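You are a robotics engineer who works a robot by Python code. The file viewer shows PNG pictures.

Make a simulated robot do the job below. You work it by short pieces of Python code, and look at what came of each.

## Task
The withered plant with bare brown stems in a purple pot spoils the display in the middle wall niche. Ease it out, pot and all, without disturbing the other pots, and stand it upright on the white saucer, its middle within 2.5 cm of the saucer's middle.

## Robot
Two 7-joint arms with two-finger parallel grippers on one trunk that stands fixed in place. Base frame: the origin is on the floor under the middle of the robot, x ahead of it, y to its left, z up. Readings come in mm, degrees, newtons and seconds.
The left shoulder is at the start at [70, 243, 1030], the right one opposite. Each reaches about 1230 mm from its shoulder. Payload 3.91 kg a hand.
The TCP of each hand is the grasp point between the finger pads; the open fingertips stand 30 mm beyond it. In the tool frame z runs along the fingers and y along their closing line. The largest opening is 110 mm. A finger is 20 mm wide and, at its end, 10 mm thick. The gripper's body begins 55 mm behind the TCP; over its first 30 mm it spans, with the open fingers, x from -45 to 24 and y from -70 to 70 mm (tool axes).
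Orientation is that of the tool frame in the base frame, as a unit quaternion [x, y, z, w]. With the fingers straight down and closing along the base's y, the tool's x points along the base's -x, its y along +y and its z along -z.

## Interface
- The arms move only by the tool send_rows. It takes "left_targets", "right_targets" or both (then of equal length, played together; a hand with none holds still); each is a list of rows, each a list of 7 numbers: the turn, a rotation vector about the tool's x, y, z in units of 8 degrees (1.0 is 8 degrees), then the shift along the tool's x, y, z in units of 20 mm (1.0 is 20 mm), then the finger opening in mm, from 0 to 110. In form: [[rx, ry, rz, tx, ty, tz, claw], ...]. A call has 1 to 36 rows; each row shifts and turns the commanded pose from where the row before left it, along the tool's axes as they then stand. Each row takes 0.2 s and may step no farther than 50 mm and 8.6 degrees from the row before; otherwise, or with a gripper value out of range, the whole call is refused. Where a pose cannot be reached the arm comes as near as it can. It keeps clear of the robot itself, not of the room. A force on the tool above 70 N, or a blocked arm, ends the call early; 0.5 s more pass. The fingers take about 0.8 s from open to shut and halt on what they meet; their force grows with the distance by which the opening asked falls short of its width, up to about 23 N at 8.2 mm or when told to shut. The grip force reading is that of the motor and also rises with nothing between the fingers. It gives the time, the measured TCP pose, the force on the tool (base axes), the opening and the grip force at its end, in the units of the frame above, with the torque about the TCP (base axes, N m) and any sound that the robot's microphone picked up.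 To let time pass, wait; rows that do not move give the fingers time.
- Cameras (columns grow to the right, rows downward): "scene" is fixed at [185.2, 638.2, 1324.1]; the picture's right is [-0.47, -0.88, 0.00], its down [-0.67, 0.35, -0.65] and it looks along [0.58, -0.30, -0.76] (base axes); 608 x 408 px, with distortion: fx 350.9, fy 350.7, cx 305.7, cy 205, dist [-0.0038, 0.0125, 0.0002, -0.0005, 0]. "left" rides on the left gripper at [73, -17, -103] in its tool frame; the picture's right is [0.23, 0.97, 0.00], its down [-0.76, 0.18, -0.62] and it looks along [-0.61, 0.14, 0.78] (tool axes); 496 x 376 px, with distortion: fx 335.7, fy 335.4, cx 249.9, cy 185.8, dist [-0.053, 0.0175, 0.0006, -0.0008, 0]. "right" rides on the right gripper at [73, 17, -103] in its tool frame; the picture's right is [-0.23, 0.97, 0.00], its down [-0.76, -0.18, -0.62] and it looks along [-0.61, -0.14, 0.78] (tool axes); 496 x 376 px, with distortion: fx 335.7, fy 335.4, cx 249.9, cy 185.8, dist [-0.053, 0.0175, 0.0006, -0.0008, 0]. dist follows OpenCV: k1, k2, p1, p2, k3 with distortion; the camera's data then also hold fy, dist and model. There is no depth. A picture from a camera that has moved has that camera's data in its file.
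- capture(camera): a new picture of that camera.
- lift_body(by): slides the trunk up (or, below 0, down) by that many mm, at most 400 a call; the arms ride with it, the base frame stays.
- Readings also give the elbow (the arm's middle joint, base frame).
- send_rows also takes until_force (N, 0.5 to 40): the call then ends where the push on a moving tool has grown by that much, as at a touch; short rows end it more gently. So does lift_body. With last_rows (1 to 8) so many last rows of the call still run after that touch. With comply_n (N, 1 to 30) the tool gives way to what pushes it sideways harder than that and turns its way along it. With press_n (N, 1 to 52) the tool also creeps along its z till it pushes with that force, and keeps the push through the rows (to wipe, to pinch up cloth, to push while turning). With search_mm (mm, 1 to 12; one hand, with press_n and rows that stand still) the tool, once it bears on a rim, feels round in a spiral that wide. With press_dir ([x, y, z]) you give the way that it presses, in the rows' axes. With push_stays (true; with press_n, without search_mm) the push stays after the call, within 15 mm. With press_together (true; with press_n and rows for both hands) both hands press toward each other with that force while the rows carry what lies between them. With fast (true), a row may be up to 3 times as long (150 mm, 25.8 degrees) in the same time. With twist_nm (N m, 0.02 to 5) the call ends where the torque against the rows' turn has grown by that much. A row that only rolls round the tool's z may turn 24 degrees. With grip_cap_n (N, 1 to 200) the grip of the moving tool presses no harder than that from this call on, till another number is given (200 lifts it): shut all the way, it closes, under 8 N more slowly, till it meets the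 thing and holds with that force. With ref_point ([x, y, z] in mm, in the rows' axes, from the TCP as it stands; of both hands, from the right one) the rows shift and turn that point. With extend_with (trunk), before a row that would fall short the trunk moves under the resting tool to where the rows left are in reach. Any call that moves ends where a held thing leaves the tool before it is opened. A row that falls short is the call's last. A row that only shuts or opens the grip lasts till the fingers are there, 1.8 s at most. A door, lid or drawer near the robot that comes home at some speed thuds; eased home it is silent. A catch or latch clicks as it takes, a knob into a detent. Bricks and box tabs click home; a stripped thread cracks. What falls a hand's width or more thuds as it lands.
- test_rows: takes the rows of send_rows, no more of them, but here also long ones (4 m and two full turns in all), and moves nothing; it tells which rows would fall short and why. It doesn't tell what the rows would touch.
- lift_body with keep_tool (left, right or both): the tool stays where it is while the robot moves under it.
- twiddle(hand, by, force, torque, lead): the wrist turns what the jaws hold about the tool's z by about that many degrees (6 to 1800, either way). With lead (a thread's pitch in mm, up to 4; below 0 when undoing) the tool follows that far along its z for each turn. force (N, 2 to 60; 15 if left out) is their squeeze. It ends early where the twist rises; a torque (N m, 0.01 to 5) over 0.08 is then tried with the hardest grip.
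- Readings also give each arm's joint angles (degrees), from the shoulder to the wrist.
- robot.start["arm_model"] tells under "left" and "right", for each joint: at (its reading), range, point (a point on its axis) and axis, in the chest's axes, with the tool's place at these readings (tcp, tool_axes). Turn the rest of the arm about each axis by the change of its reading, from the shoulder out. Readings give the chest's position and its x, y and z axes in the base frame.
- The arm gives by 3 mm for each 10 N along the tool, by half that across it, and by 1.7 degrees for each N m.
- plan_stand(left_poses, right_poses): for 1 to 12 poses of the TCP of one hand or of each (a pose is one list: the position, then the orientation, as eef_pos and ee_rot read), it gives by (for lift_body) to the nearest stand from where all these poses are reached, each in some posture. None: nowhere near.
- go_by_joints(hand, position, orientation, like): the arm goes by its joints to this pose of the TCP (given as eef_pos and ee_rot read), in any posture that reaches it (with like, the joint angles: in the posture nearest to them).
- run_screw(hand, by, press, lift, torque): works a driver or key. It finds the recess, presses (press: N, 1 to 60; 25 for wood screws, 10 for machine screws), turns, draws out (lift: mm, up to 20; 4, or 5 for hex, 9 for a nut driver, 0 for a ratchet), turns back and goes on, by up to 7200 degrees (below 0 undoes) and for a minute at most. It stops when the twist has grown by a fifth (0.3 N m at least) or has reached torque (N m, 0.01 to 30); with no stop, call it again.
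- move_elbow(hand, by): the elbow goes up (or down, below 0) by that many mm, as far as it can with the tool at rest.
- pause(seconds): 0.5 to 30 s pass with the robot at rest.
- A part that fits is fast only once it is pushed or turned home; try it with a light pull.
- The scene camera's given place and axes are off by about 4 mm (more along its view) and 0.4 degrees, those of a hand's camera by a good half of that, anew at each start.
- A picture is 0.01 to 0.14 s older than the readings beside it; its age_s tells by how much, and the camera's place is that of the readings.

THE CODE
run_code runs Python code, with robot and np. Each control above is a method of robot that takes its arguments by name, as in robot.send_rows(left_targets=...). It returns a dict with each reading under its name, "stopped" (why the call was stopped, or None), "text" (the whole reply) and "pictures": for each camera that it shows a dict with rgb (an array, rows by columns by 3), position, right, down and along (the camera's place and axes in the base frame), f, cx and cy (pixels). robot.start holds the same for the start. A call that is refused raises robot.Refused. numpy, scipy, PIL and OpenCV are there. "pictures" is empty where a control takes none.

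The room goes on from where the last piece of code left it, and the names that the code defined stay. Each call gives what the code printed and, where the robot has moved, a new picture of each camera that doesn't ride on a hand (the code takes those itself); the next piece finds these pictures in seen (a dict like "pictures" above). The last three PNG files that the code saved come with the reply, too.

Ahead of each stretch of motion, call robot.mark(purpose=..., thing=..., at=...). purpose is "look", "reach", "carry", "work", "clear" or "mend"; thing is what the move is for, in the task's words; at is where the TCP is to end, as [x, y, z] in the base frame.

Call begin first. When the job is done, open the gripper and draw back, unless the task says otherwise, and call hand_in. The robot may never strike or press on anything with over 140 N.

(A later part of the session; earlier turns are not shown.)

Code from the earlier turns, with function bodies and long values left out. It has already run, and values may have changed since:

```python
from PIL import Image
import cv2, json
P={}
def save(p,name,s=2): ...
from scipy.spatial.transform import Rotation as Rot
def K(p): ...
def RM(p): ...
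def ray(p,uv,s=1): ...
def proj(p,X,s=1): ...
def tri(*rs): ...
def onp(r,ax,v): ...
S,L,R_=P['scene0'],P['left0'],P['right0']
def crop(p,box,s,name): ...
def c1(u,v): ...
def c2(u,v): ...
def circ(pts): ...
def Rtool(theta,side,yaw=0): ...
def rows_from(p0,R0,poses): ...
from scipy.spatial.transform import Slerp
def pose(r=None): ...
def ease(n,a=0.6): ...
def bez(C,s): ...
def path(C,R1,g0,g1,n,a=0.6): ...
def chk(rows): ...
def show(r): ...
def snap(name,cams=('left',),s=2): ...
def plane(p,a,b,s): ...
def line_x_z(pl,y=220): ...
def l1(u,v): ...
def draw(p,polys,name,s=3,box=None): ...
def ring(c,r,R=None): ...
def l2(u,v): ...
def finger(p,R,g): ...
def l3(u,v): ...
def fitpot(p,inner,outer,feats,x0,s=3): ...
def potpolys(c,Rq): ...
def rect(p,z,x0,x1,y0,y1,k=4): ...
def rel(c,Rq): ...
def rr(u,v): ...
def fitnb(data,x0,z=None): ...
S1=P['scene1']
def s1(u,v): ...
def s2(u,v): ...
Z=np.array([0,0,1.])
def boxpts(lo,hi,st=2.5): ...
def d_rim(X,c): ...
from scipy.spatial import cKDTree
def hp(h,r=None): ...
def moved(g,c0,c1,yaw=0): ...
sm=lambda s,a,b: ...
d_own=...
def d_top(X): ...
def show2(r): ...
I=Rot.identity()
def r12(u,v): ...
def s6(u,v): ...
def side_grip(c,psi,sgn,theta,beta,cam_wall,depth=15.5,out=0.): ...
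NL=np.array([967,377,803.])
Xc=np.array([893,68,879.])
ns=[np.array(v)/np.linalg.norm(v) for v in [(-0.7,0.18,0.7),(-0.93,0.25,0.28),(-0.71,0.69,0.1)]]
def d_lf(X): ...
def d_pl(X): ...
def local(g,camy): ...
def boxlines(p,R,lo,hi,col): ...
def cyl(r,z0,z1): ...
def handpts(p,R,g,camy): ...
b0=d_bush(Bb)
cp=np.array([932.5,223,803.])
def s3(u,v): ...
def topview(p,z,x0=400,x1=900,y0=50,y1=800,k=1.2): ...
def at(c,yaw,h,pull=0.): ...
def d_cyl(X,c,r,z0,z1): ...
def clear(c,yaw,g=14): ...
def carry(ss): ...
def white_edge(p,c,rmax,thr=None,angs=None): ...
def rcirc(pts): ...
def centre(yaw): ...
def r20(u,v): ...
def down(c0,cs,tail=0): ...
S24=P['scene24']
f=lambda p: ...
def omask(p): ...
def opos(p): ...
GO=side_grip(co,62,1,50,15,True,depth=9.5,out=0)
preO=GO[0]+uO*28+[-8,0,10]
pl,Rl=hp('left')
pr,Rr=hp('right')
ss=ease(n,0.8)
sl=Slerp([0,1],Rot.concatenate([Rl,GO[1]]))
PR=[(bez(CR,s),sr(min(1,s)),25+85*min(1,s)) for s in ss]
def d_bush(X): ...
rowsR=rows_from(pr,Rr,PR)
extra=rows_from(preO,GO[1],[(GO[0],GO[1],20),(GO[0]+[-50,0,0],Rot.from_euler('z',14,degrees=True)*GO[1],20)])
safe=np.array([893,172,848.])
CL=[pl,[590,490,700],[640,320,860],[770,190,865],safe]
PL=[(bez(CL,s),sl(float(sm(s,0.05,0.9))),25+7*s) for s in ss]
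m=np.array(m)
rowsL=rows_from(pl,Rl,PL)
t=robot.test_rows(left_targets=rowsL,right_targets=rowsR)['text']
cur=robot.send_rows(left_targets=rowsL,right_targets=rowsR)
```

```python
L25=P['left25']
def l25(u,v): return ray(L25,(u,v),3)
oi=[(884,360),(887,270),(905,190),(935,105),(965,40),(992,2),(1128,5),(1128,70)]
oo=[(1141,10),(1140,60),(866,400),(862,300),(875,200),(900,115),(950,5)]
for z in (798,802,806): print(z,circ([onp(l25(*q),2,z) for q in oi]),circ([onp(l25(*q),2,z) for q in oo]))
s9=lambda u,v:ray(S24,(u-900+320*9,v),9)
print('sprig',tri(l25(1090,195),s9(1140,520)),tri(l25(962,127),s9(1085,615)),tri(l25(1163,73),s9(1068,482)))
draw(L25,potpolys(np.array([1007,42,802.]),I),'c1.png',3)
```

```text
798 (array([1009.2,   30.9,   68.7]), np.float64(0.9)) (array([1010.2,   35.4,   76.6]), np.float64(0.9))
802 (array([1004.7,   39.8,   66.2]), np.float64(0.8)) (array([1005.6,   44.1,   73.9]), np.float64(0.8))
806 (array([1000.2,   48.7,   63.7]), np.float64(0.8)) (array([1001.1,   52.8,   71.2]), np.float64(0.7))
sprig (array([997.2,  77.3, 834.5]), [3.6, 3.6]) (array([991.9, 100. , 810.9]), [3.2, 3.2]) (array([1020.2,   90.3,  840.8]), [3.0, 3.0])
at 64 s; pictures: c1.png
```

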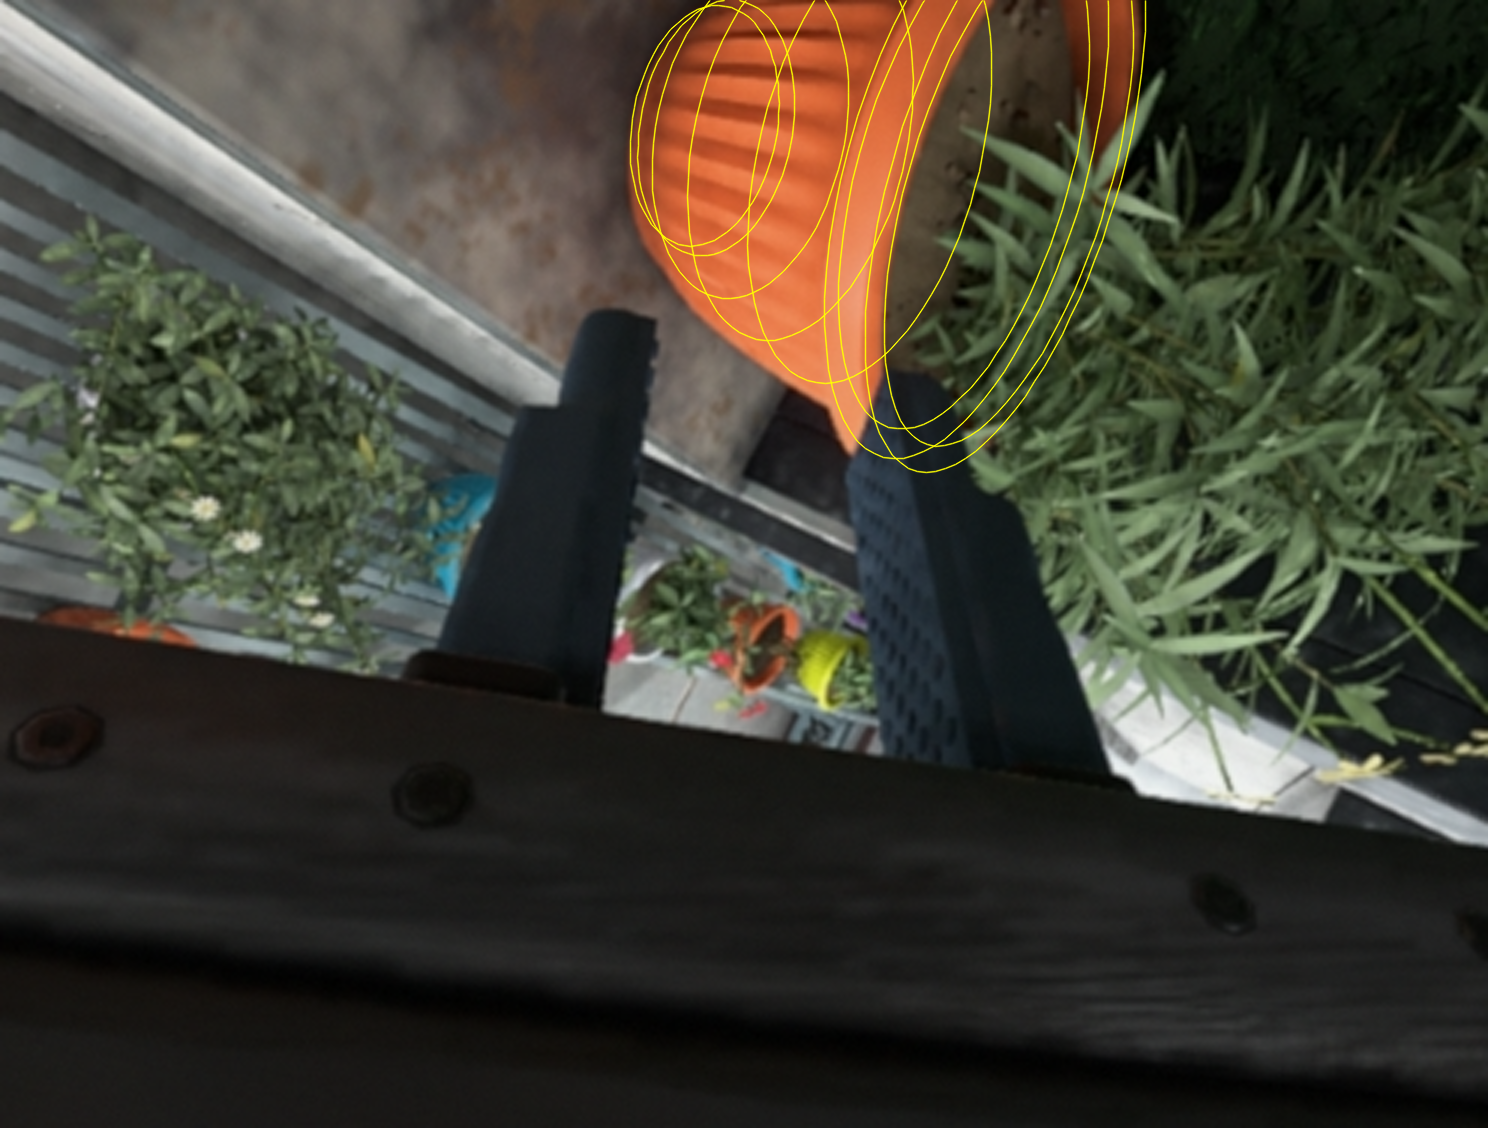

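```python
co=np.array([1005.5,42.5,802.])
GO=side_grip(co,62,1,50,15,True,depth=9.5,out=1.5); uO=-GO[1].apply([0,0,1])
pl,Rl=hp('left')
C=[pl,GO[0]+uO*52,GO[0]+uO*25,GO[0]]
PL=[(bez(C,s),GO[1],30) for s in np.linspace(0,1,13)[1:]]
cp_save=cp; cp=co
print([d_own(handpts(*a,-17)[0]).round(1) for a in PL],[d_lf(handpts(*a,-17)[1]).round() for a in PL]); cp=cp_save
robot.mark(purpose='mend',thing='orange pot in the niche',at=list(GO[0]))
cur=robot.send_rows(left_targets=rows_from(pl,Rl,PL),until_force=2); show2(cur); print(GO[0])
snap('26',('left',),3)
draw(P['left26'],potpolys(co,I)[:3],'left_26.png',3)
```

```text
[np.float64(61.9), np.float64(52.0), np.float64(42.7), np.float64(34.1), np.float64(26.4), np.float64(19.5), np.float64(13.8), np.float64(9.7), np.float64(5.8), np.float64(4.8), np.float64(4.9), np.float64(4.9)] [np.float64(115.0), np.float64(114.0), np.float64(114.0), np.float64(115.0), np.float64(115.0), np.float64(115.0), np.float64(116.0), np.float64(116.0), np.float64(117.0), np.float64(118.0), np.float64(119.0), np.float64(121.0)]
stopped stopped in row 10 (left hand): the force on the tool changed by as much as was asked; the commanded pose now lies on the row's line, as far along as the tool got clock 67.4
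left eef_pos=[948.1, 127.8, 821.1] ee_rot=[0.858, 0.269, 0.218, 0.379] wrist_force=[-0.5, 0.1, -0.1] torque=[0.0, 0.01, -0.02] finger_gap=29.8 gripper_force=0.2 joint angles=[70.6, 42.3, -71.5, 94.0, 68.8, -44.2, -93.9] elbow=[473.0, 581.5, 901.5]
right eef_pos=[598.9, -219.2, 821.1] ee_rot=[0.001, 0.991, -0.003, 0.131] wrist_force=[-0.7, -0.1, -0.1] torque=[-0.01, 0.01, 0.0] finger_gap=108.8 gripper_force=0.1 joint angles=[94.1, 59.6, -97.7, 134.6, 73.2, -82.0, 76.7] elbow=[375.2, -689.6, 1047.1]
chest [9.3, -1.9, 1032.4]
>> stopped in row 10 (left hand): the force on the tool changed by as much as was asked; the commanded pose now lies on the row's line, as far along as the tool got
[962.51853402 114.3067945  805.28951315]
at 67 s; pictures: scene, left_26.png
```

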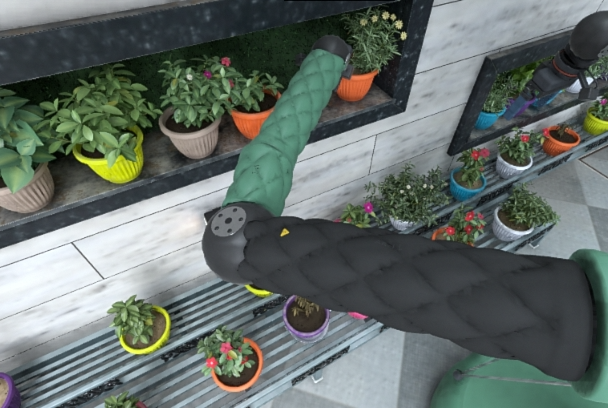

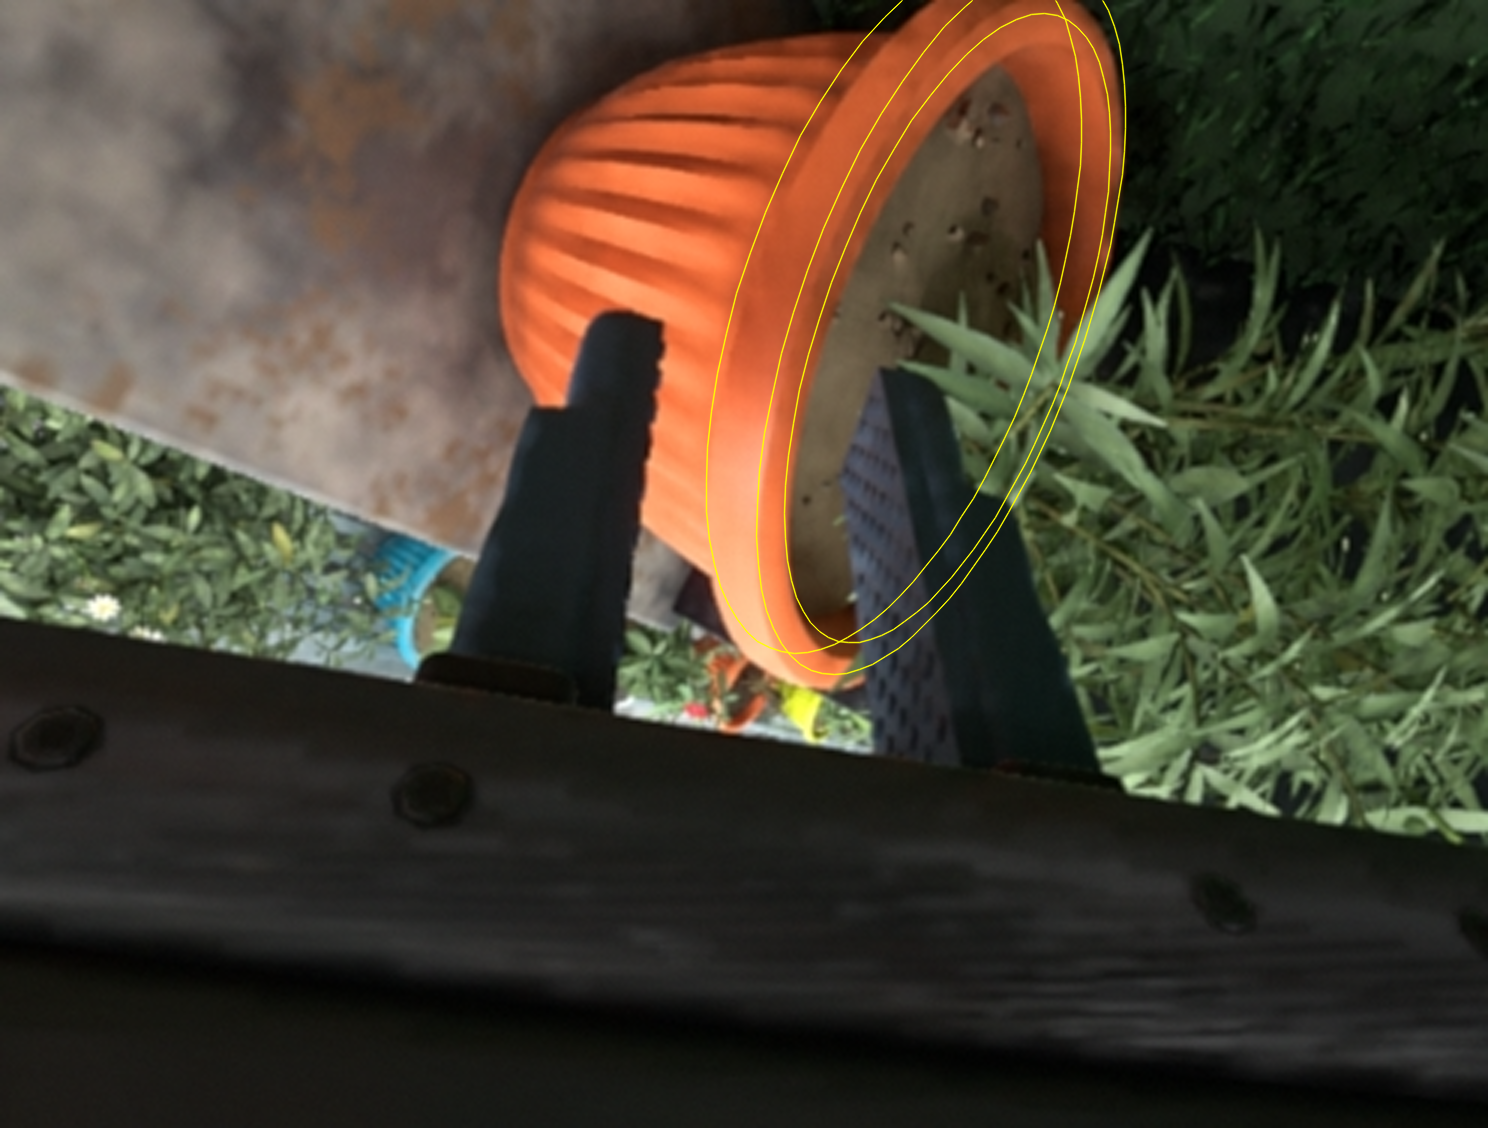

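```python
S25=P['scene25'];S26=robot.capture(camera='scene')['pictures']['scene']
f=lambda p:cv2.resize(p['rgb'][0:115,320:420],None,fx=8,fy=8,interpolation=cv2.INTER_CUBIC)
Image.fromarray(np.hstack([f(S25),f(S26)])).save('c1.png')
print(opos(S25)[0],opos(S26)[0])
L26=P['left26']
oi=[(790,560),(795,450),(822,335),(862,220),(915,120),(975,58),(1030,45),(1080,70),(1105,130),(800,620),(840,655)]
for z in (798,802,806): print(z,circ([onp(ray(L26,q,3),2,z) for q in oi]))
s8=lambda u,v:ray(S25,(u,v),3)
for a,b in [((1091,66),(1360,768)),((1124,56),(1360,768)),((1091,66),(1465,748)),((1211,107),(1235,798)),((1197,73),(1360,768))]: print(a,b,tri(s8(*a),l25(*b)))
print(cur['text'])
```

```text
[978.9  54. ] [979.   54.2]
798 (array([1006.1,   31.1,   69. ]), np.float64(2.4))
802 (array([1003. ,   40.7,   65.7]), np.float64(2.3))
806 (array([999.9,  50.3,  62.6]), np.float64(2.2))
(1091, 66) (1360, 768) (array([917. ,  81.5, 942.8]), [22.0, 22.0])
(1124, 56) (1360, 768) (array([920.4,  46.5, 944.3]), [20.9, 20.9])
(1091, 66) (1465, 748) (array([924.5,  78.2, 948.2]), [14.0, 14.0])
(1211, 107) (1235, 798) (array([898.2, -30.9, 912. ]), [4.3, 4.3])
(1197, 73) (1360, 768) (array([919.7, -26.8, 934.6]), [3.7, 3.7])
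clock: 67.4
left_eef_pos: [948.1, 127.8, 821.1]
left_ee_rot: [0.858, 0.269, 0.218, 0.379]
left_wrist_force: [-0.5, 0.1, -0.1]
left_torque: [0.0, 0.01, -0.02]
left_finger_gap: 29.8
left_gripper_force: 0.2
left_joint angles: [70.6, 42.3, -71.5, 94.0, 68.8, -44.2, -93.9]
left_elbow: [473.0, 581.5, 901.5]
right_eef_pos: [598.9, -219.2, 821.1]
right_ee_rot: [0.001, 0.991, -0.003, 0.131]
right_wrist_force: [-0.7, -0.1, -0.1]
right_torque: [-0.01, 0.01, 0.0]
right_finger_gap: 108.8
right_gripper_force: 0.1
right_joint angles: [94.1, 59.6, -97.7, 134.6, 73.2, -82.0, 76.7]
right_elbow: [375.2, -689.6, 1047.1]
left joints allow a turn about the tool's z of: [80.0, -310.0]
trunk travel left (down, up): [-478.0, 462.0]
chest position: [9.3, -1.9, 1032.4]
chest axes: [[1.0, -0.0002, -0.0093], [0.0002, 1.0, 0.0007], [0.0093, -0.0007, 1.0]]
stopped in row 10 (left hand): the force on the tool changed by as much as was asked; the commanded pose now lies on the row's line, as far along as the tool got
at 67 s; pictures: c1.png
```

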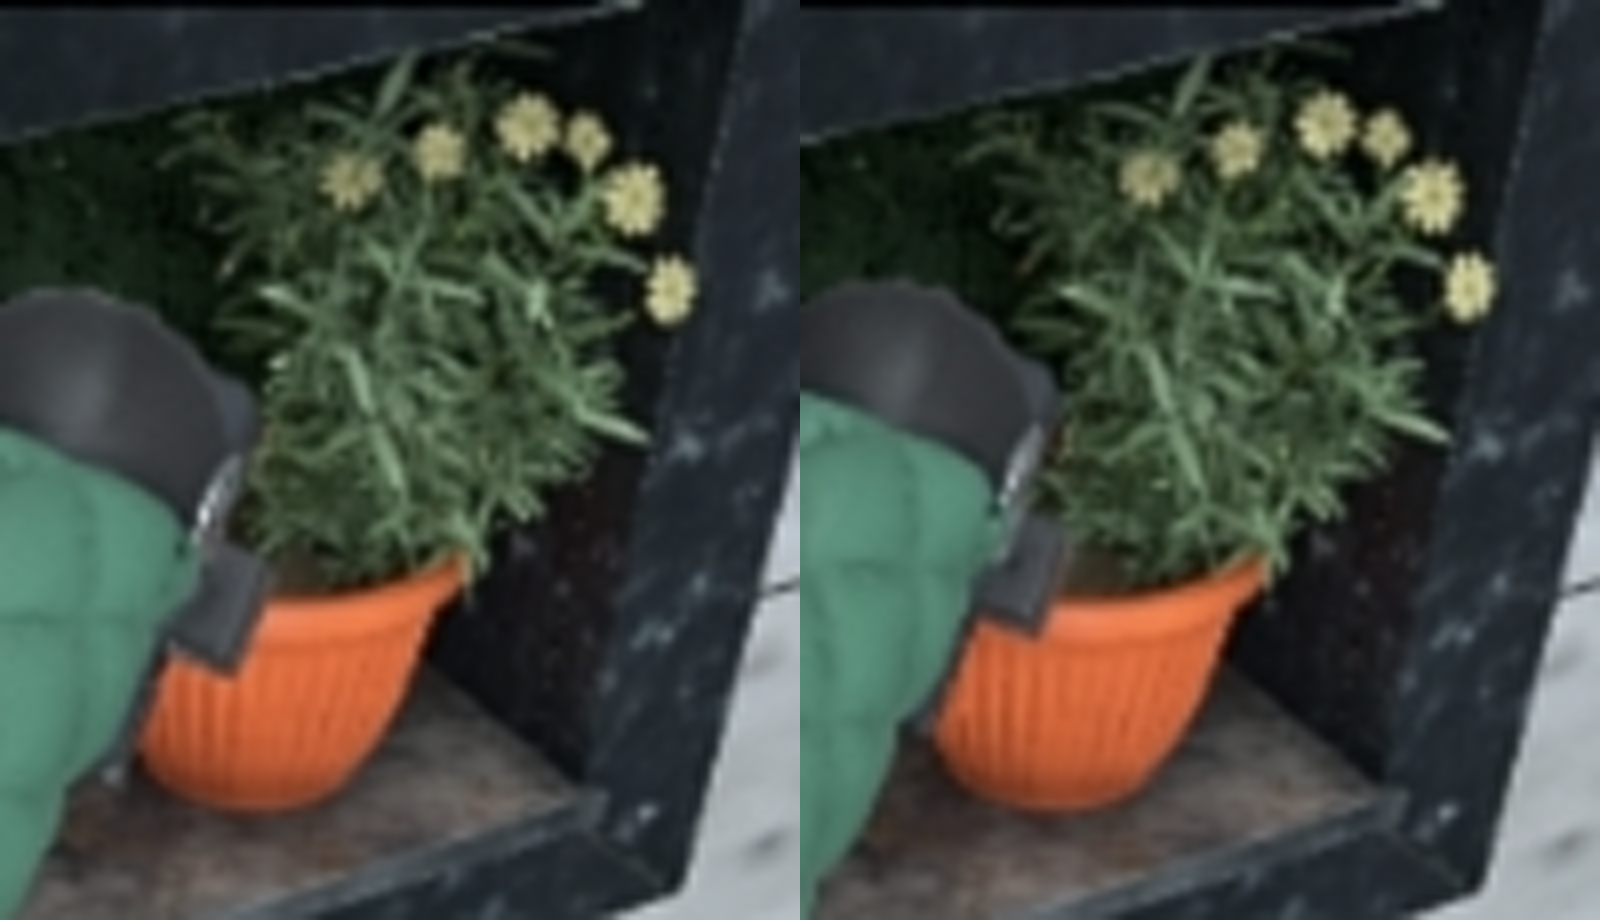

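```python
co=np.array([1004.5,41.5,802.])
def lip(c,psi,theta,adv):
    ps,th=np.radians([psi,theta]); er=np.array([-np.cos(ps),np.sin(ps),0])
    z=-(np.cos(th)*Z+np.sin(th)*er); y=-(np.cos(th)*er-np.sin(th)*Z); x=np.cross(y,z)
    M=c+er*70.4-Z*5.5-1.5*y
    return M+z*(adv-29),Rot.from_matrix(np.c_[x,y,z])
GO=lip(co,50,78,4); zO=GO[1].apply([0,0,1]); preO=GO[0]-zO*20
pl,Rl=hp('left'); sl=Slerp([0,1],Rot.concatenate([Rl,GO[1]]))
ss=ease(8,0.7)
PL=[(bez([pl,(pl+preO)/2+[-5,5,2],preO],s),sl(min(1,s)),30-3*s) for s in ss]
cp_save=cp; cp=co
for a in [(pl,Rl,30)]+PL+[(GO[0],GO[1],27)]:
    F,B_,W=handpts(*a,-17); X=np.vstack([F,B_])
    print(a[0].round(),'rim',d_own(F).round(1),'body radius',np.linalg.norm(B_[:,:2]-co[:2],axis=1).min().round(),'to touch pt',np.linalg.norm(X-Xc,axis=1).min().round(),'Lfol',d_lf(X).round(),'Lrim',d_rim(X,NL).round(),'low',X[X[:,0]>905][:,2].min().round(),'W',W.round())
cp=cp_save
rowsL=rows_from(pl,Rl,PL);chk(rowsL)
extra=rows_from(preO,GO[1],[(GO[0],GO[1],20),(GO[0]+[-52,-4,0],Rot.from_euler('z',14,degrees=True)*GO[1],20)])
t=robot.test_rows(left_targets=rowsL+extra)['text'];print(t)
```

```text
[948. 128. 821.] rim 10.0 body radius 109.0 to touch pt 31.0 Lfol 116.0 Lrim 83.0 low 782.0 W [838. 229. 938.]
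[946. 129. 820.] rim 10.2 body radius 113.0 to touch pt 34.0 Lfol 112.0 Lrim 78.0 low 782.0 W [835. 234. 933.]
[943. 130. 819.] rim 10.4 body radius 120.0 to touch pt 38.0 Lfol 106.0 Lrim 69.0 low 781.0 W [831. 241. 923.]
[940. 131. 816.] rim 10.7 body radius 129.0 to touch pt 44.0 Lfol 101.0 Lrim 59.0 low 780.0 W [825. 250. 910.]
[937. 131. 814.] rim 11.4 body radius 137.0 to touch pt 51.0 Lfol 97.0 Lrim 48.0 low 779.0 W [820. 257. 895.]
[934. 131. 811.] rim 12.1 body radius 144.0 to touch pt 57.0 Lfol 98.0 Lrim 37.0 low 778.0 W [816. 264. 879.]
[932. 131. 808.] rim 12.4 body radius 150.0 to touch pt 63.0 Lfol 100.0 Lrim 28.0 low 769.0 W [814. 268. 863.]
[931. 130. 806.] rim 12.3 body radius 154.0 to touch pt 67.0 Lfol 101.0 Lrim 25.0 low 763.0 W [812. 271. 851.]
[931. 129. 804.] rim 12.1 body radius 156.0 to touch pt 69.0 Lfol 102.0 Lrim 26.0 low 759.0 W [811. 272. 844.]
[943. 114. 800.] rim 4.6 body radius 137.0 to touch pt 52.0 Lfol 112.0 Lrim 34.0 low 755.0 W [824. 257. 840.]
max step 4.2 max turn 4.73
every row is in reach
at 67 s; pictures: scene
```

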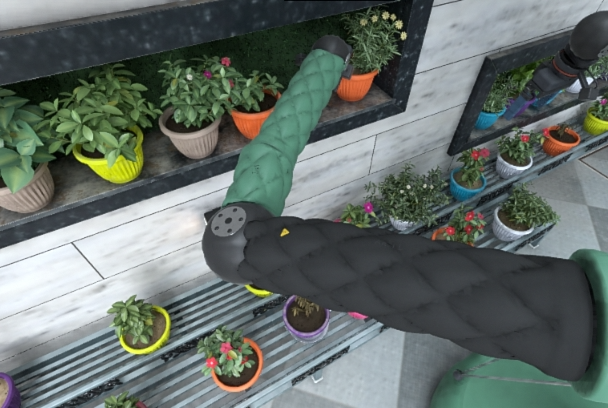

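```python
preO=GO[0]-zO*14
PL=[(bez([pl,(pl+preO)/2+[-4,2,2],preO],s),sl(min(1,s)),30-3*s) for s in ease(8,0.5)]+[(preO+zO*k,GO[1],27) for k in (4,8,11.5,14)]
robot.mark(purpose='mend',thing='orange pot in the niche',at=list(GO[0]))
cur=robot.send_rows(left_targets=rows_from(pl,Rl,PL),until_force=2); show2(cur); print(GO[0],GO[1].as_quat())
snap('27',('left',),3)
draw(P['left27'],potpolys(co,I)[:4],'left_27.png',3)
```

```text
stopped stopped in row 12 (left hand): the force on the tool changed by as much as was asked; the commanded pose now lies on the row's line, as far along as the tool got clock 70.8
left eef_pos=[942.9, 116.2, 799.4] ee_rot=[0.732, 0.267, 0.217, 0.589] wrist_force=[0.6, 0.5, -0.9] torque=[0.0, 0.01, 0.03] finger_gap=27.3 gripper_force=0.0 joint angles=[58.3, 42.6, -64.0, 93.2, 85.0, -17.0, -108.6] elbow=[437.1, 582.7, 824.0]
right eef_pos=[598.9, -218.8, 821.3] ee_rot=[0.001, 0.991, -0.003, 0.131] wrist_force=[-0.3, -0.2, 0.8] torque=[0.03, 0.0, 0.02] finger_gap=108.8 gripper_force=0.1 joint angles=[94.1, 59.5, -97.7, 134.6, 73.2, -82.0, 76.7] elbow=[375.2, -689.6, 1047.1]
chest [9.1, -1.6, 1032.4]
>> stopped in row 12 (left hand): the force on the tool changed by as much as was asked; the commanded pose now lies on the row's line, as far along as the tool got
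[943.32875874 114.40104654 800.23057087] [0.73027833 0.26579957 0.21524025 0.59136773]
at 71 s; pictures: scene, left_27.png
```

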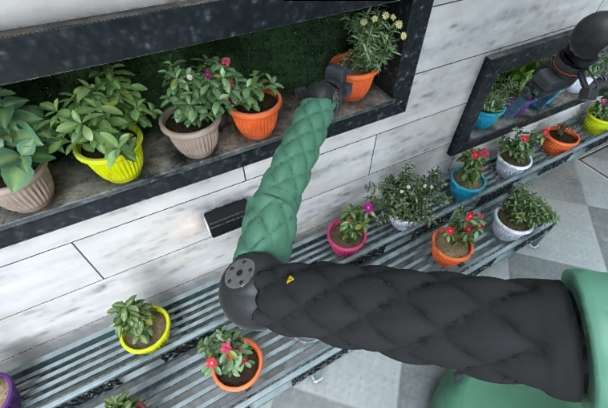

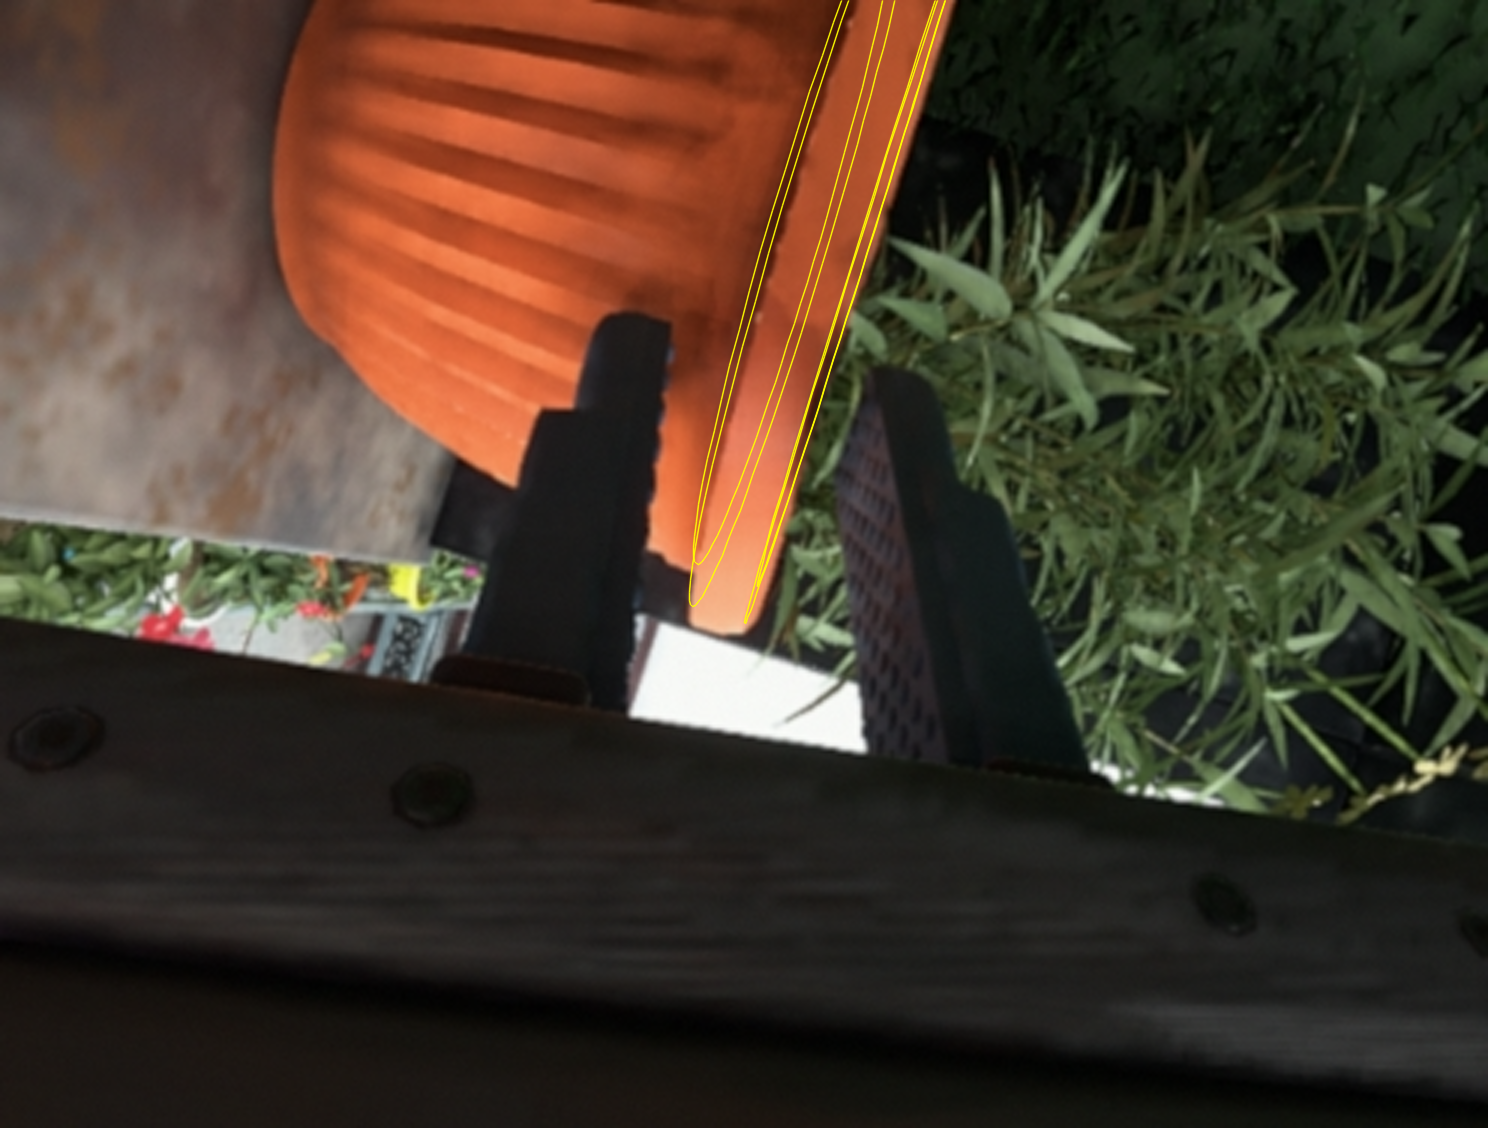

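```python
robot.mark(purpose='mend',thing='orange pot in the niche',at=list(hp('left')[0]))
cur=robot.send_rows(left_targets=[[0,0,0,0,1.3/20,0.5/20,19],[0,0,0,0,0,0,0],[0,0,0,0,0,0,0]]); show2(cur)
S28=robot.capture(camera='scene')['pictures']['scene']; print('base',opos(S28)[0],'home',opos(S)[0])
if 7<cur['left_finger_gap']<17 and np.linalg.norm(cur['left_wrist_force'])<9:
    pl,Rl=hp('left'); pin=pl+Rl.apply([0,0,24])
    PL=[]
    for s in ease(12,0.5):
        Ry=Rot.from_euler('z',13*s,degrees=True); PL.append((pin+np.array([-48,0,0])*s+Ry.apply(pl-pin),Ry*Rl,0))
    robot.mark(purpose='mend',thing='orange pot in the niche',at=list(PL[-1][0]))
    cur=robot.send_rows(left_targets=rows_from(pl,Rl,PL),until_force=13); show2(cur)
    snap('29',('left','scene'),2); S29=P['scene29']
    print('base',opos(S29)[0],'home',opos(S)[0])
    Image.fromarray(np.hstack([f(S),f(S29)])).save('c1.png')
```

```text
stopped None clock 71.6
left eef_pos=[944.1, 115.1, 800.8] ee_rot=[0.734, 0.265, 0.217, 0.586] wrist_force=[-0.9, -0.1, -0.5] torque=[0.19, -0.07, -0.04] finger_gap=16.5 gripper_force=23.5 joint angles=[58.5, 42.6, -64.1, 93.3, 84.9, -17.4, -108.6] elbow=[436.4, 584.0, 826.4]
right eef_pos=[598.9, -218.8, 821.2] ee_rot=[0.001, 0.991, -0.003, 0.131] wrist_force=[-0.9, 0.2, -0.2] torque=[0.0, 0.01, 0.02] finger_gap=108.8 gripper_force=0.0 joint angles=[94.1, 59.5, -97.7, 134.6, 73.2, -82.0, 76.7] elbow=[375.2, -689.6, 1047.1]
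chest [8.9, -1.7, 1032.4]
base [981.8  53.5] home [941.   67.5]
stopped None clock 74.4
left eef_pos=[891.8, 112.3, 802.3] ee_rot=[0.698, 0.348, 0.28, 0.56] wrist_force=[1.9, -0.8, 0.1] torque=[0.07, 0.1, 0.05] finger_gap=14.9 gripper_force=23.2 joint angles=[42.2, 38.4, -45.4, 105.2, 36.9, -30.6, -70.8] elbow=[381.5, 557.3, 727.8]
right eef_pos=[598.9, -219.1, 821.2] ee_rot=[0.001, 0.991, -0.003, 0.131] wrist_force=[-0.2, -0.5, -0.2] torque=[0.01, 0.01, -0.01] finger_gap=108.8 gripper_force=0.0 joint angles=[94.1, 59.5, -97.7, 134.6, 73.2, -82.0, 76.7] elbow=[375.2, -689.6, 1047.1]
chest [9.6, -0.4, 1031.8]
base [1019.8   82.8] home [941.   67.5]
at 74 s; pictures: scene, left_29.png, scene_29.png, c1.png
```

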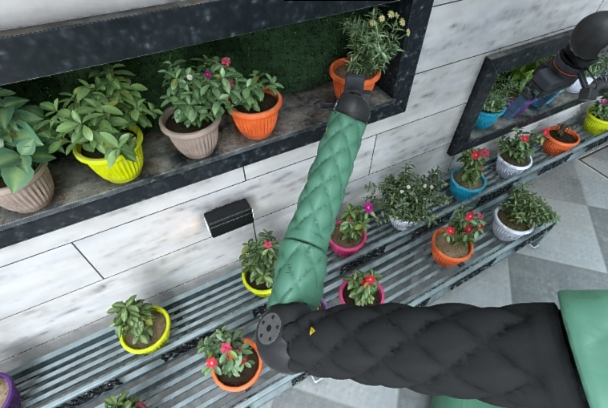

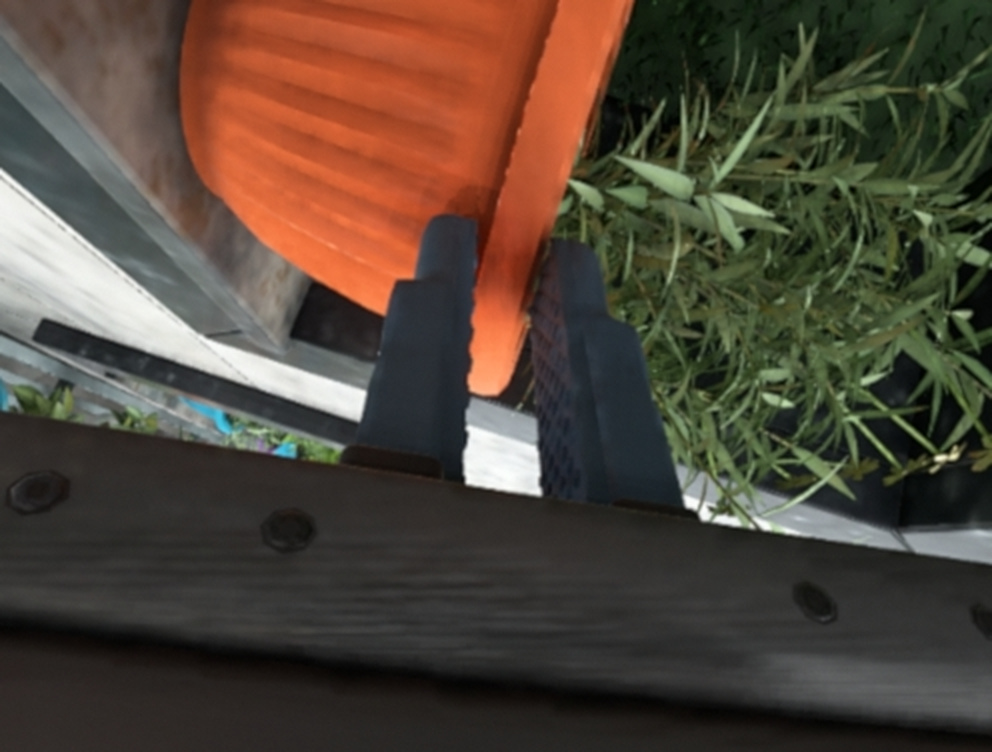

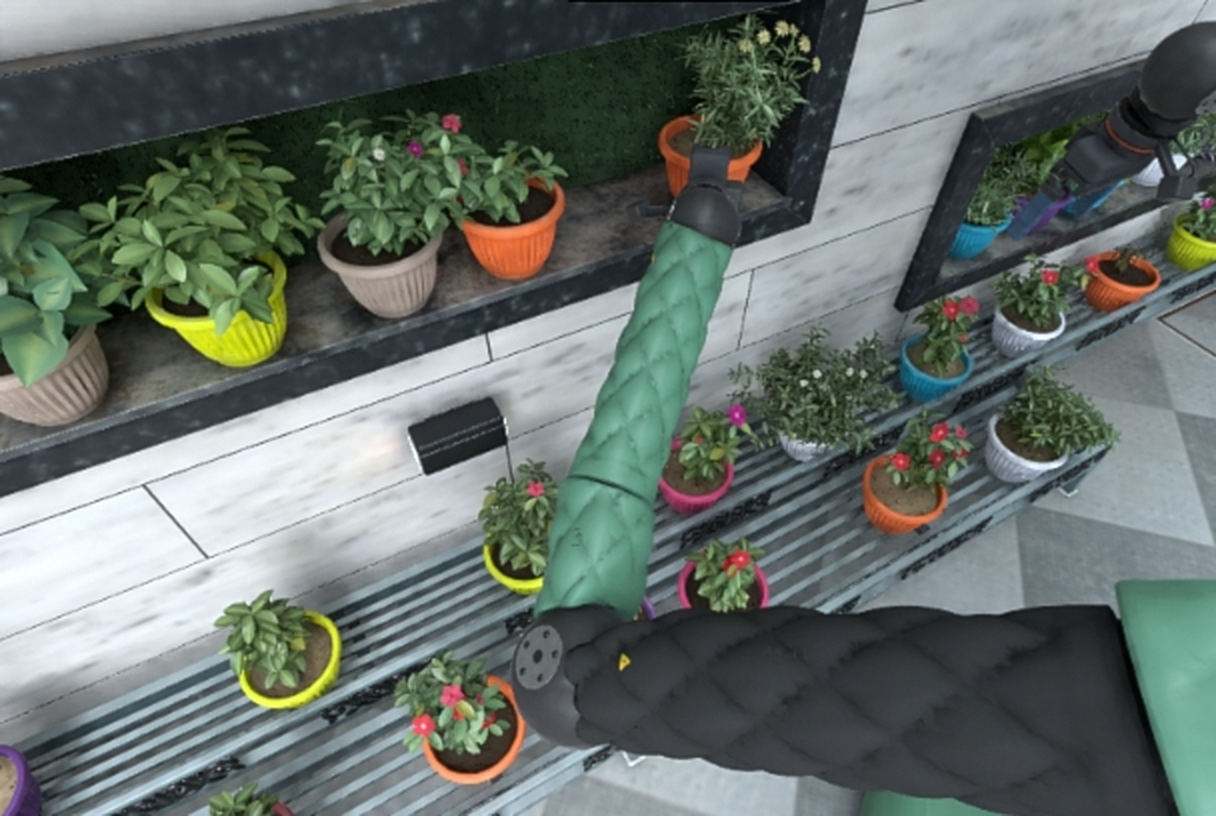

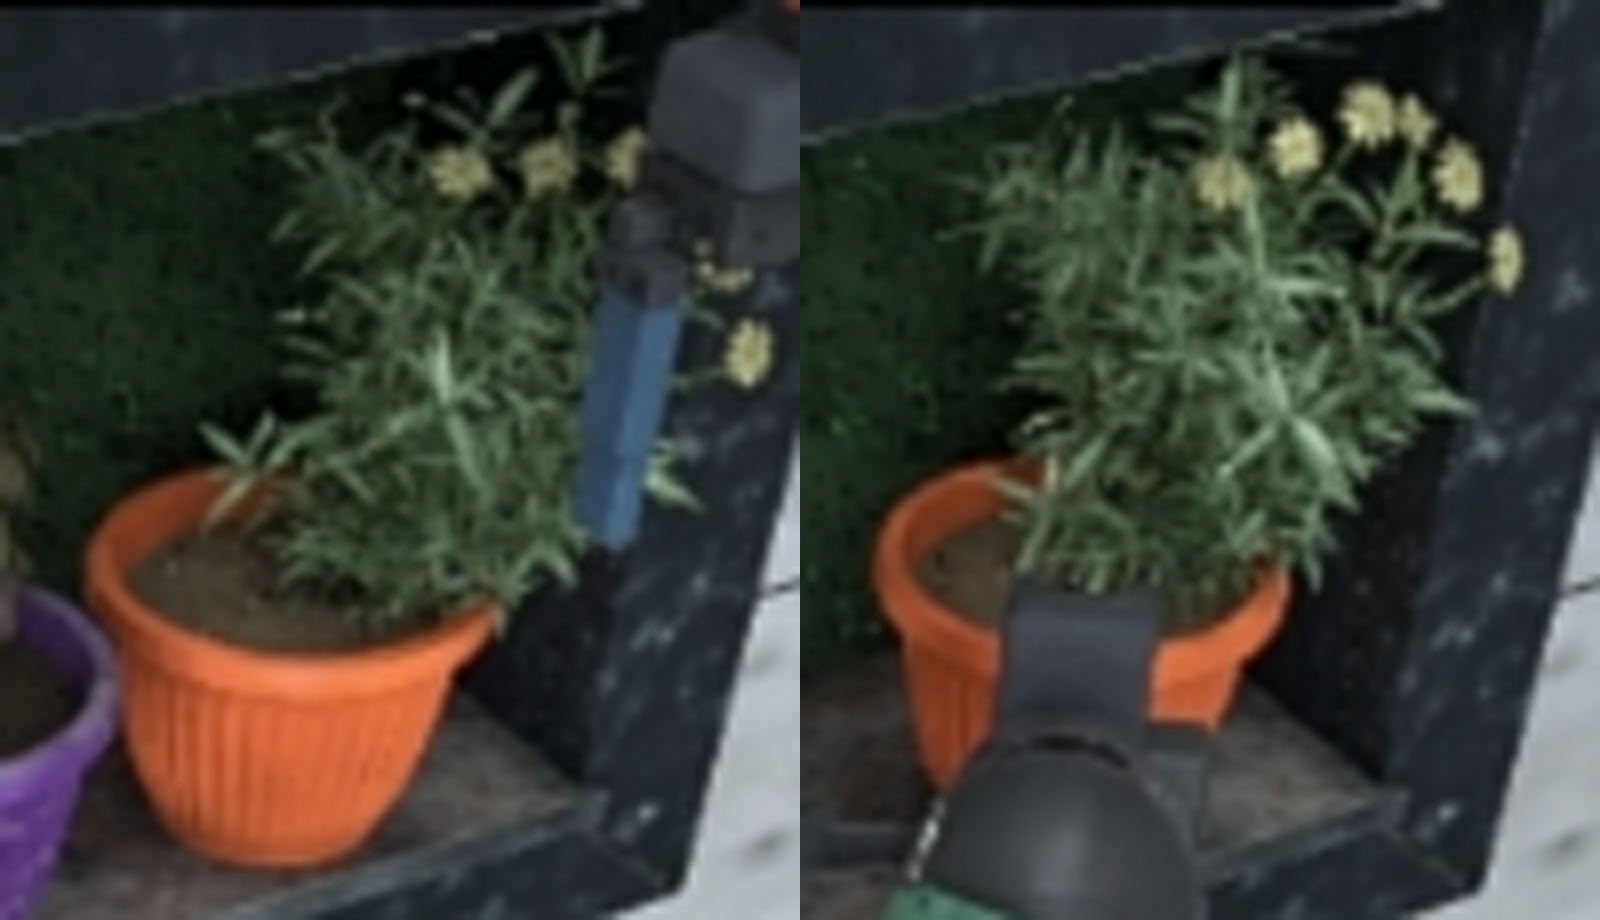

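```python
def avg(cam,n=8):
    ps=[robot.capture(camera=cam)['pictures'][cam] for _ in range(n)]; p=dict(ps[0]); p['rgb']=np.mean([q['rgb'] for q in ps],0).round().astype(np.uint8); return p
S29=avg('scene')
def soilview(p,c,z=788,k=3.5,gain=1.0):
    im=rect(p,z,c[0]-80,c[0]+80,c[1]-80,c[1]+80,k).astype(float); im=np.clip(im*gain,0,255).astype(np.uint8).copy()
    m=int(80*k); cv2.circle(im,(m,m),int(63*k),(255,255,0),1); cv2.drawMarker(im,(m,m),(255,255,0)); return im
Sa=dict(S); Sa['rgb']=np.mean([q['rgb'] for q in (S,S1,P['scene6'],robot.start['pictures']['scene'])],0).round().astype(np.uint8)
top=np.hstack([soilview(R_,(966,53),gain=2),soilview(P['left26'],(1004,41.5),gain=1.6),soilview(L25,(1005,42),gain=1.6)])
bot=np.hstack([soilview(S,(975,53),gain=2),soilview(S24,(1012,40),gain=2),soilview(S29,(982,53),gain=2)])
Image.fromarray(np.vstack([top,bot])).save('c1.png')
L27=P['left27'];L29=P['left29']
g=lambda p:cv2.resize(p['rgb'][0:230,80:400],None,fx=3,fy=3,interpolation=cv2.INTER_CUBIC)
Image.fromarray(np.hstack([g(L27),g(L29)])).save('c2.png')
```

```text
at 74 s; pictures: c1.png, c2.png
```

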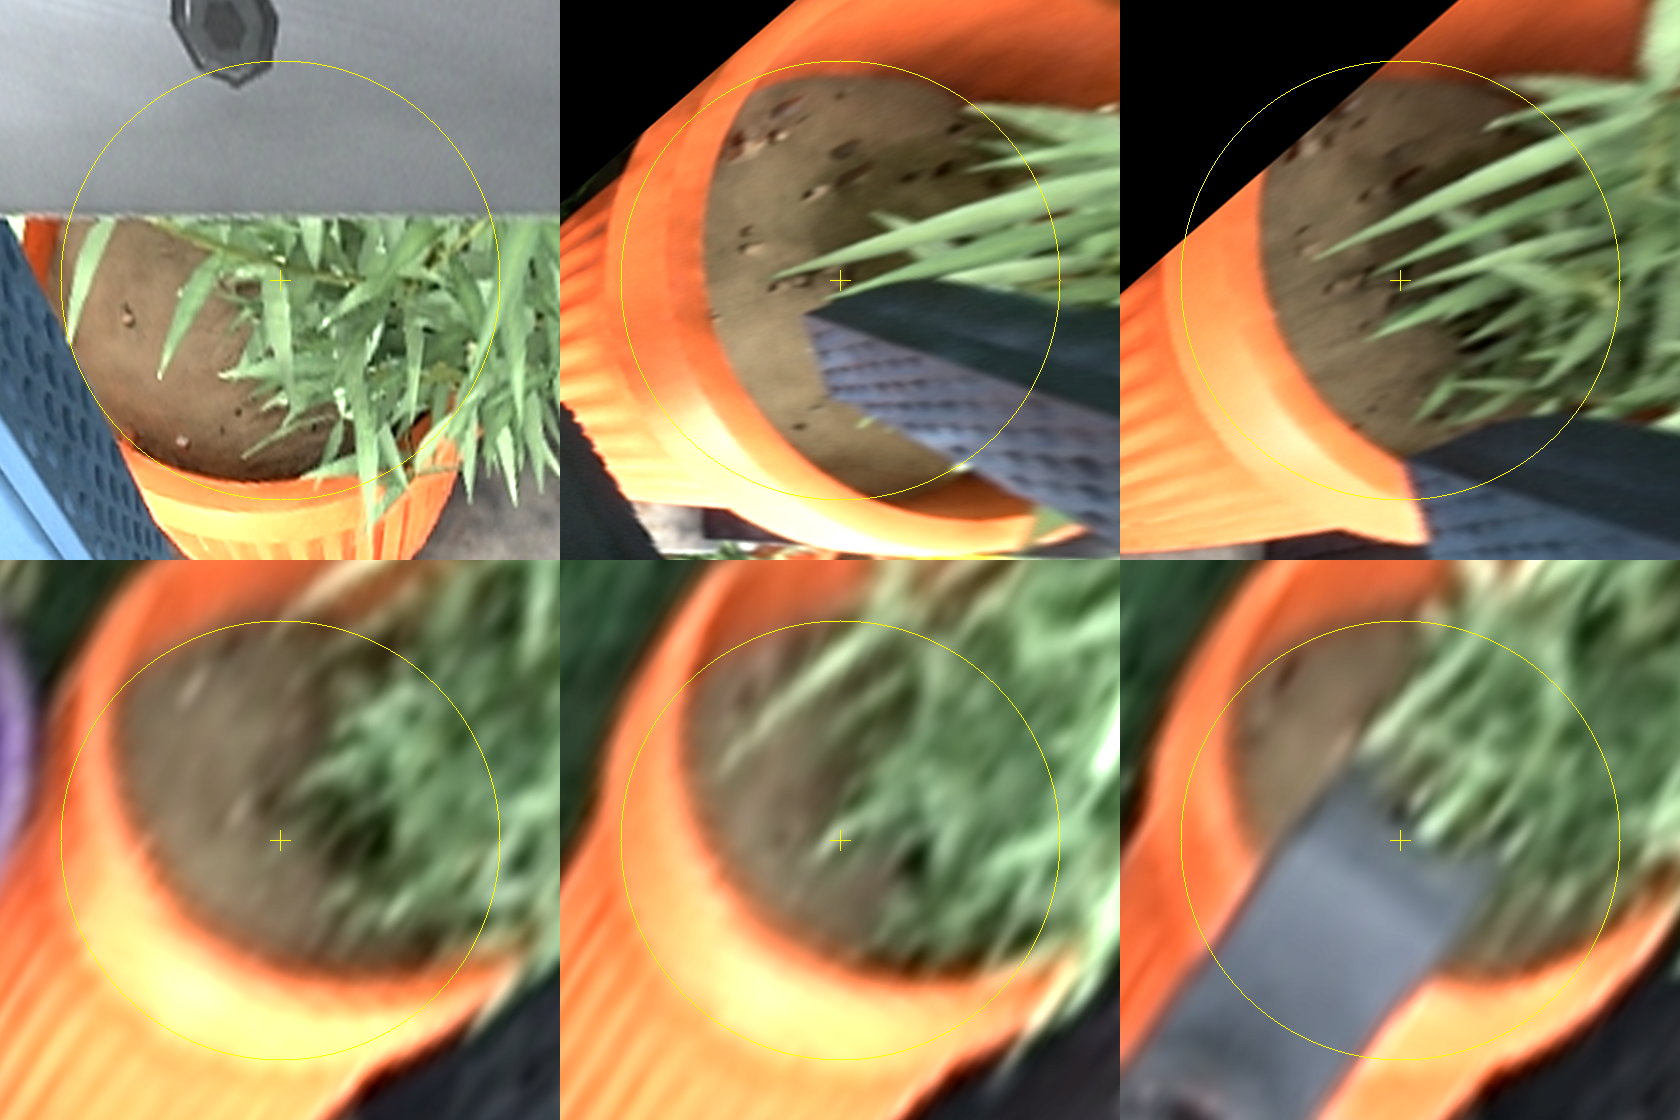

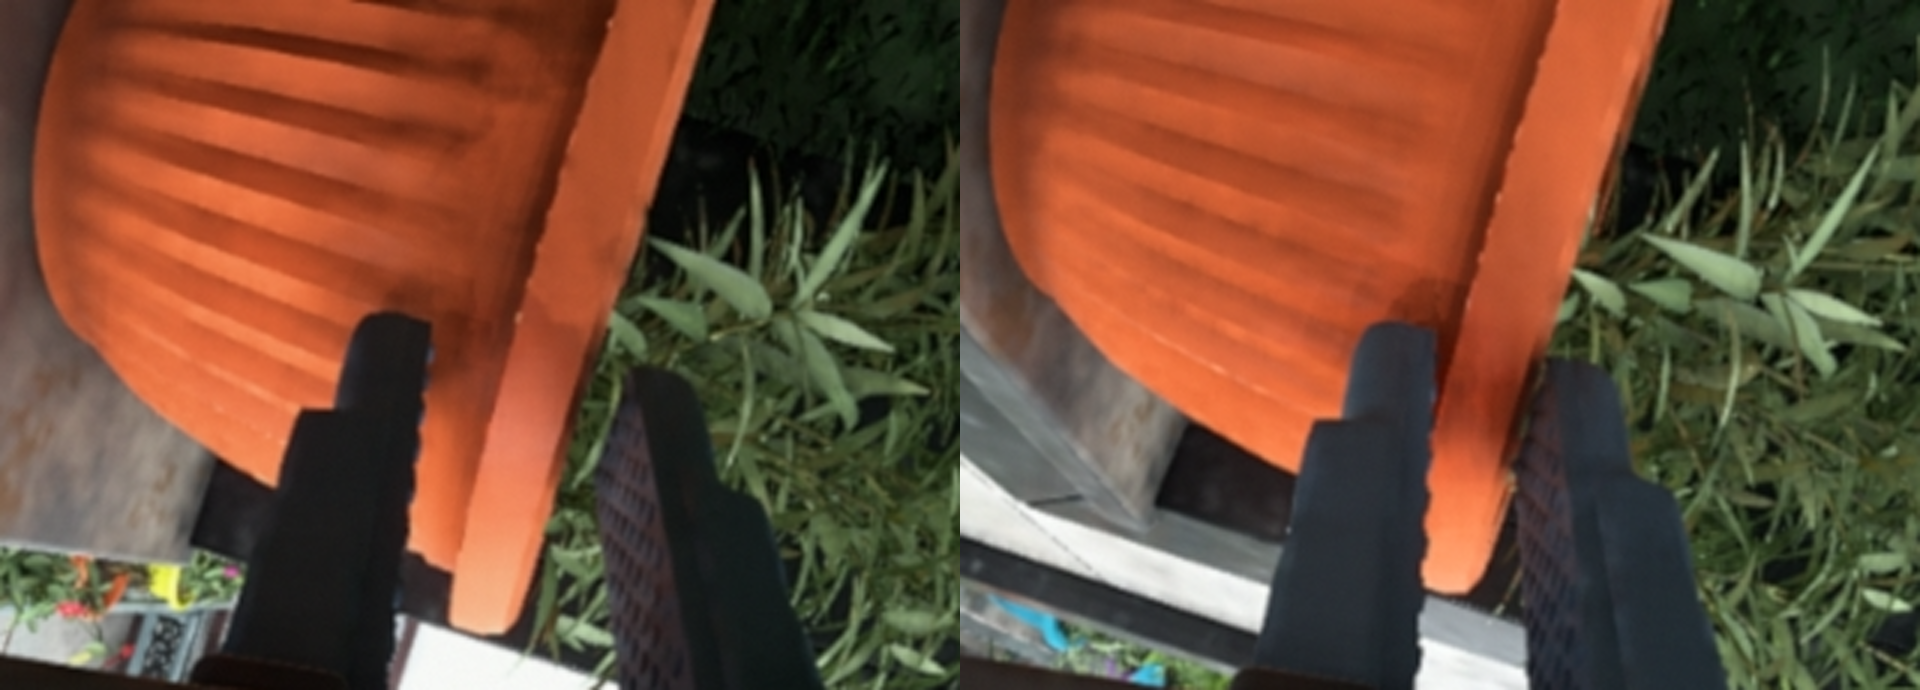

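```python
def om(p,z):
    im=rect(p,z,860,1100,-60,170,2).astype(np.float32); return np.clip((im[...,0]-im[...,1]-25)/40,0,1),im
a,ia=om(Sa,798);b,ib=om(S29,798);c_,ic=om(S24,798)
occ=lambda im:cv2.dilate((((im[...,2]>=im[...,0]-2)&(im[...,2]>=im[...,1])&(im.mean(2)>45))|((im[...,1]>im[...,0]+8)&(im[...,1]>70))).astype(np.uint8),np.ones((9,9)))>0
def best(a,ia,b,ib):
    out=[]
    for dx in np.arange(-10,50,1.):
        for dy in np.arange(-25,20,1.):
            M=np.float32([[1,0,-2*dy],[0,1,-2*dx]]); aa=cv2.warpAffine(a,M,a.shape[::-1]); oa=cv2.warpAffine(occ(ia).astype(np.uint8),M,a.shape[::-1])>0
            m=~(oa|occ(ib)); m[330:]=False; out.append((((aa-b)**2)[m].mean(),dx,dy))
    return min(out)
print('after push',best(a,ia,c_,ic),'now',best(a,ia,b,ib))
Image.fromarray(np.hstack([ia,ic,ib]).astype(np.uint8)).save('c1.png')
```

```text
after push (np.float32(0.09311952), np.float64(34.0), np.float64(-25.0)) now (np.float32(0.011098471), np.float64(-10.0), np.float64(-25.0))
at 74 s; pictures: c1.png
```

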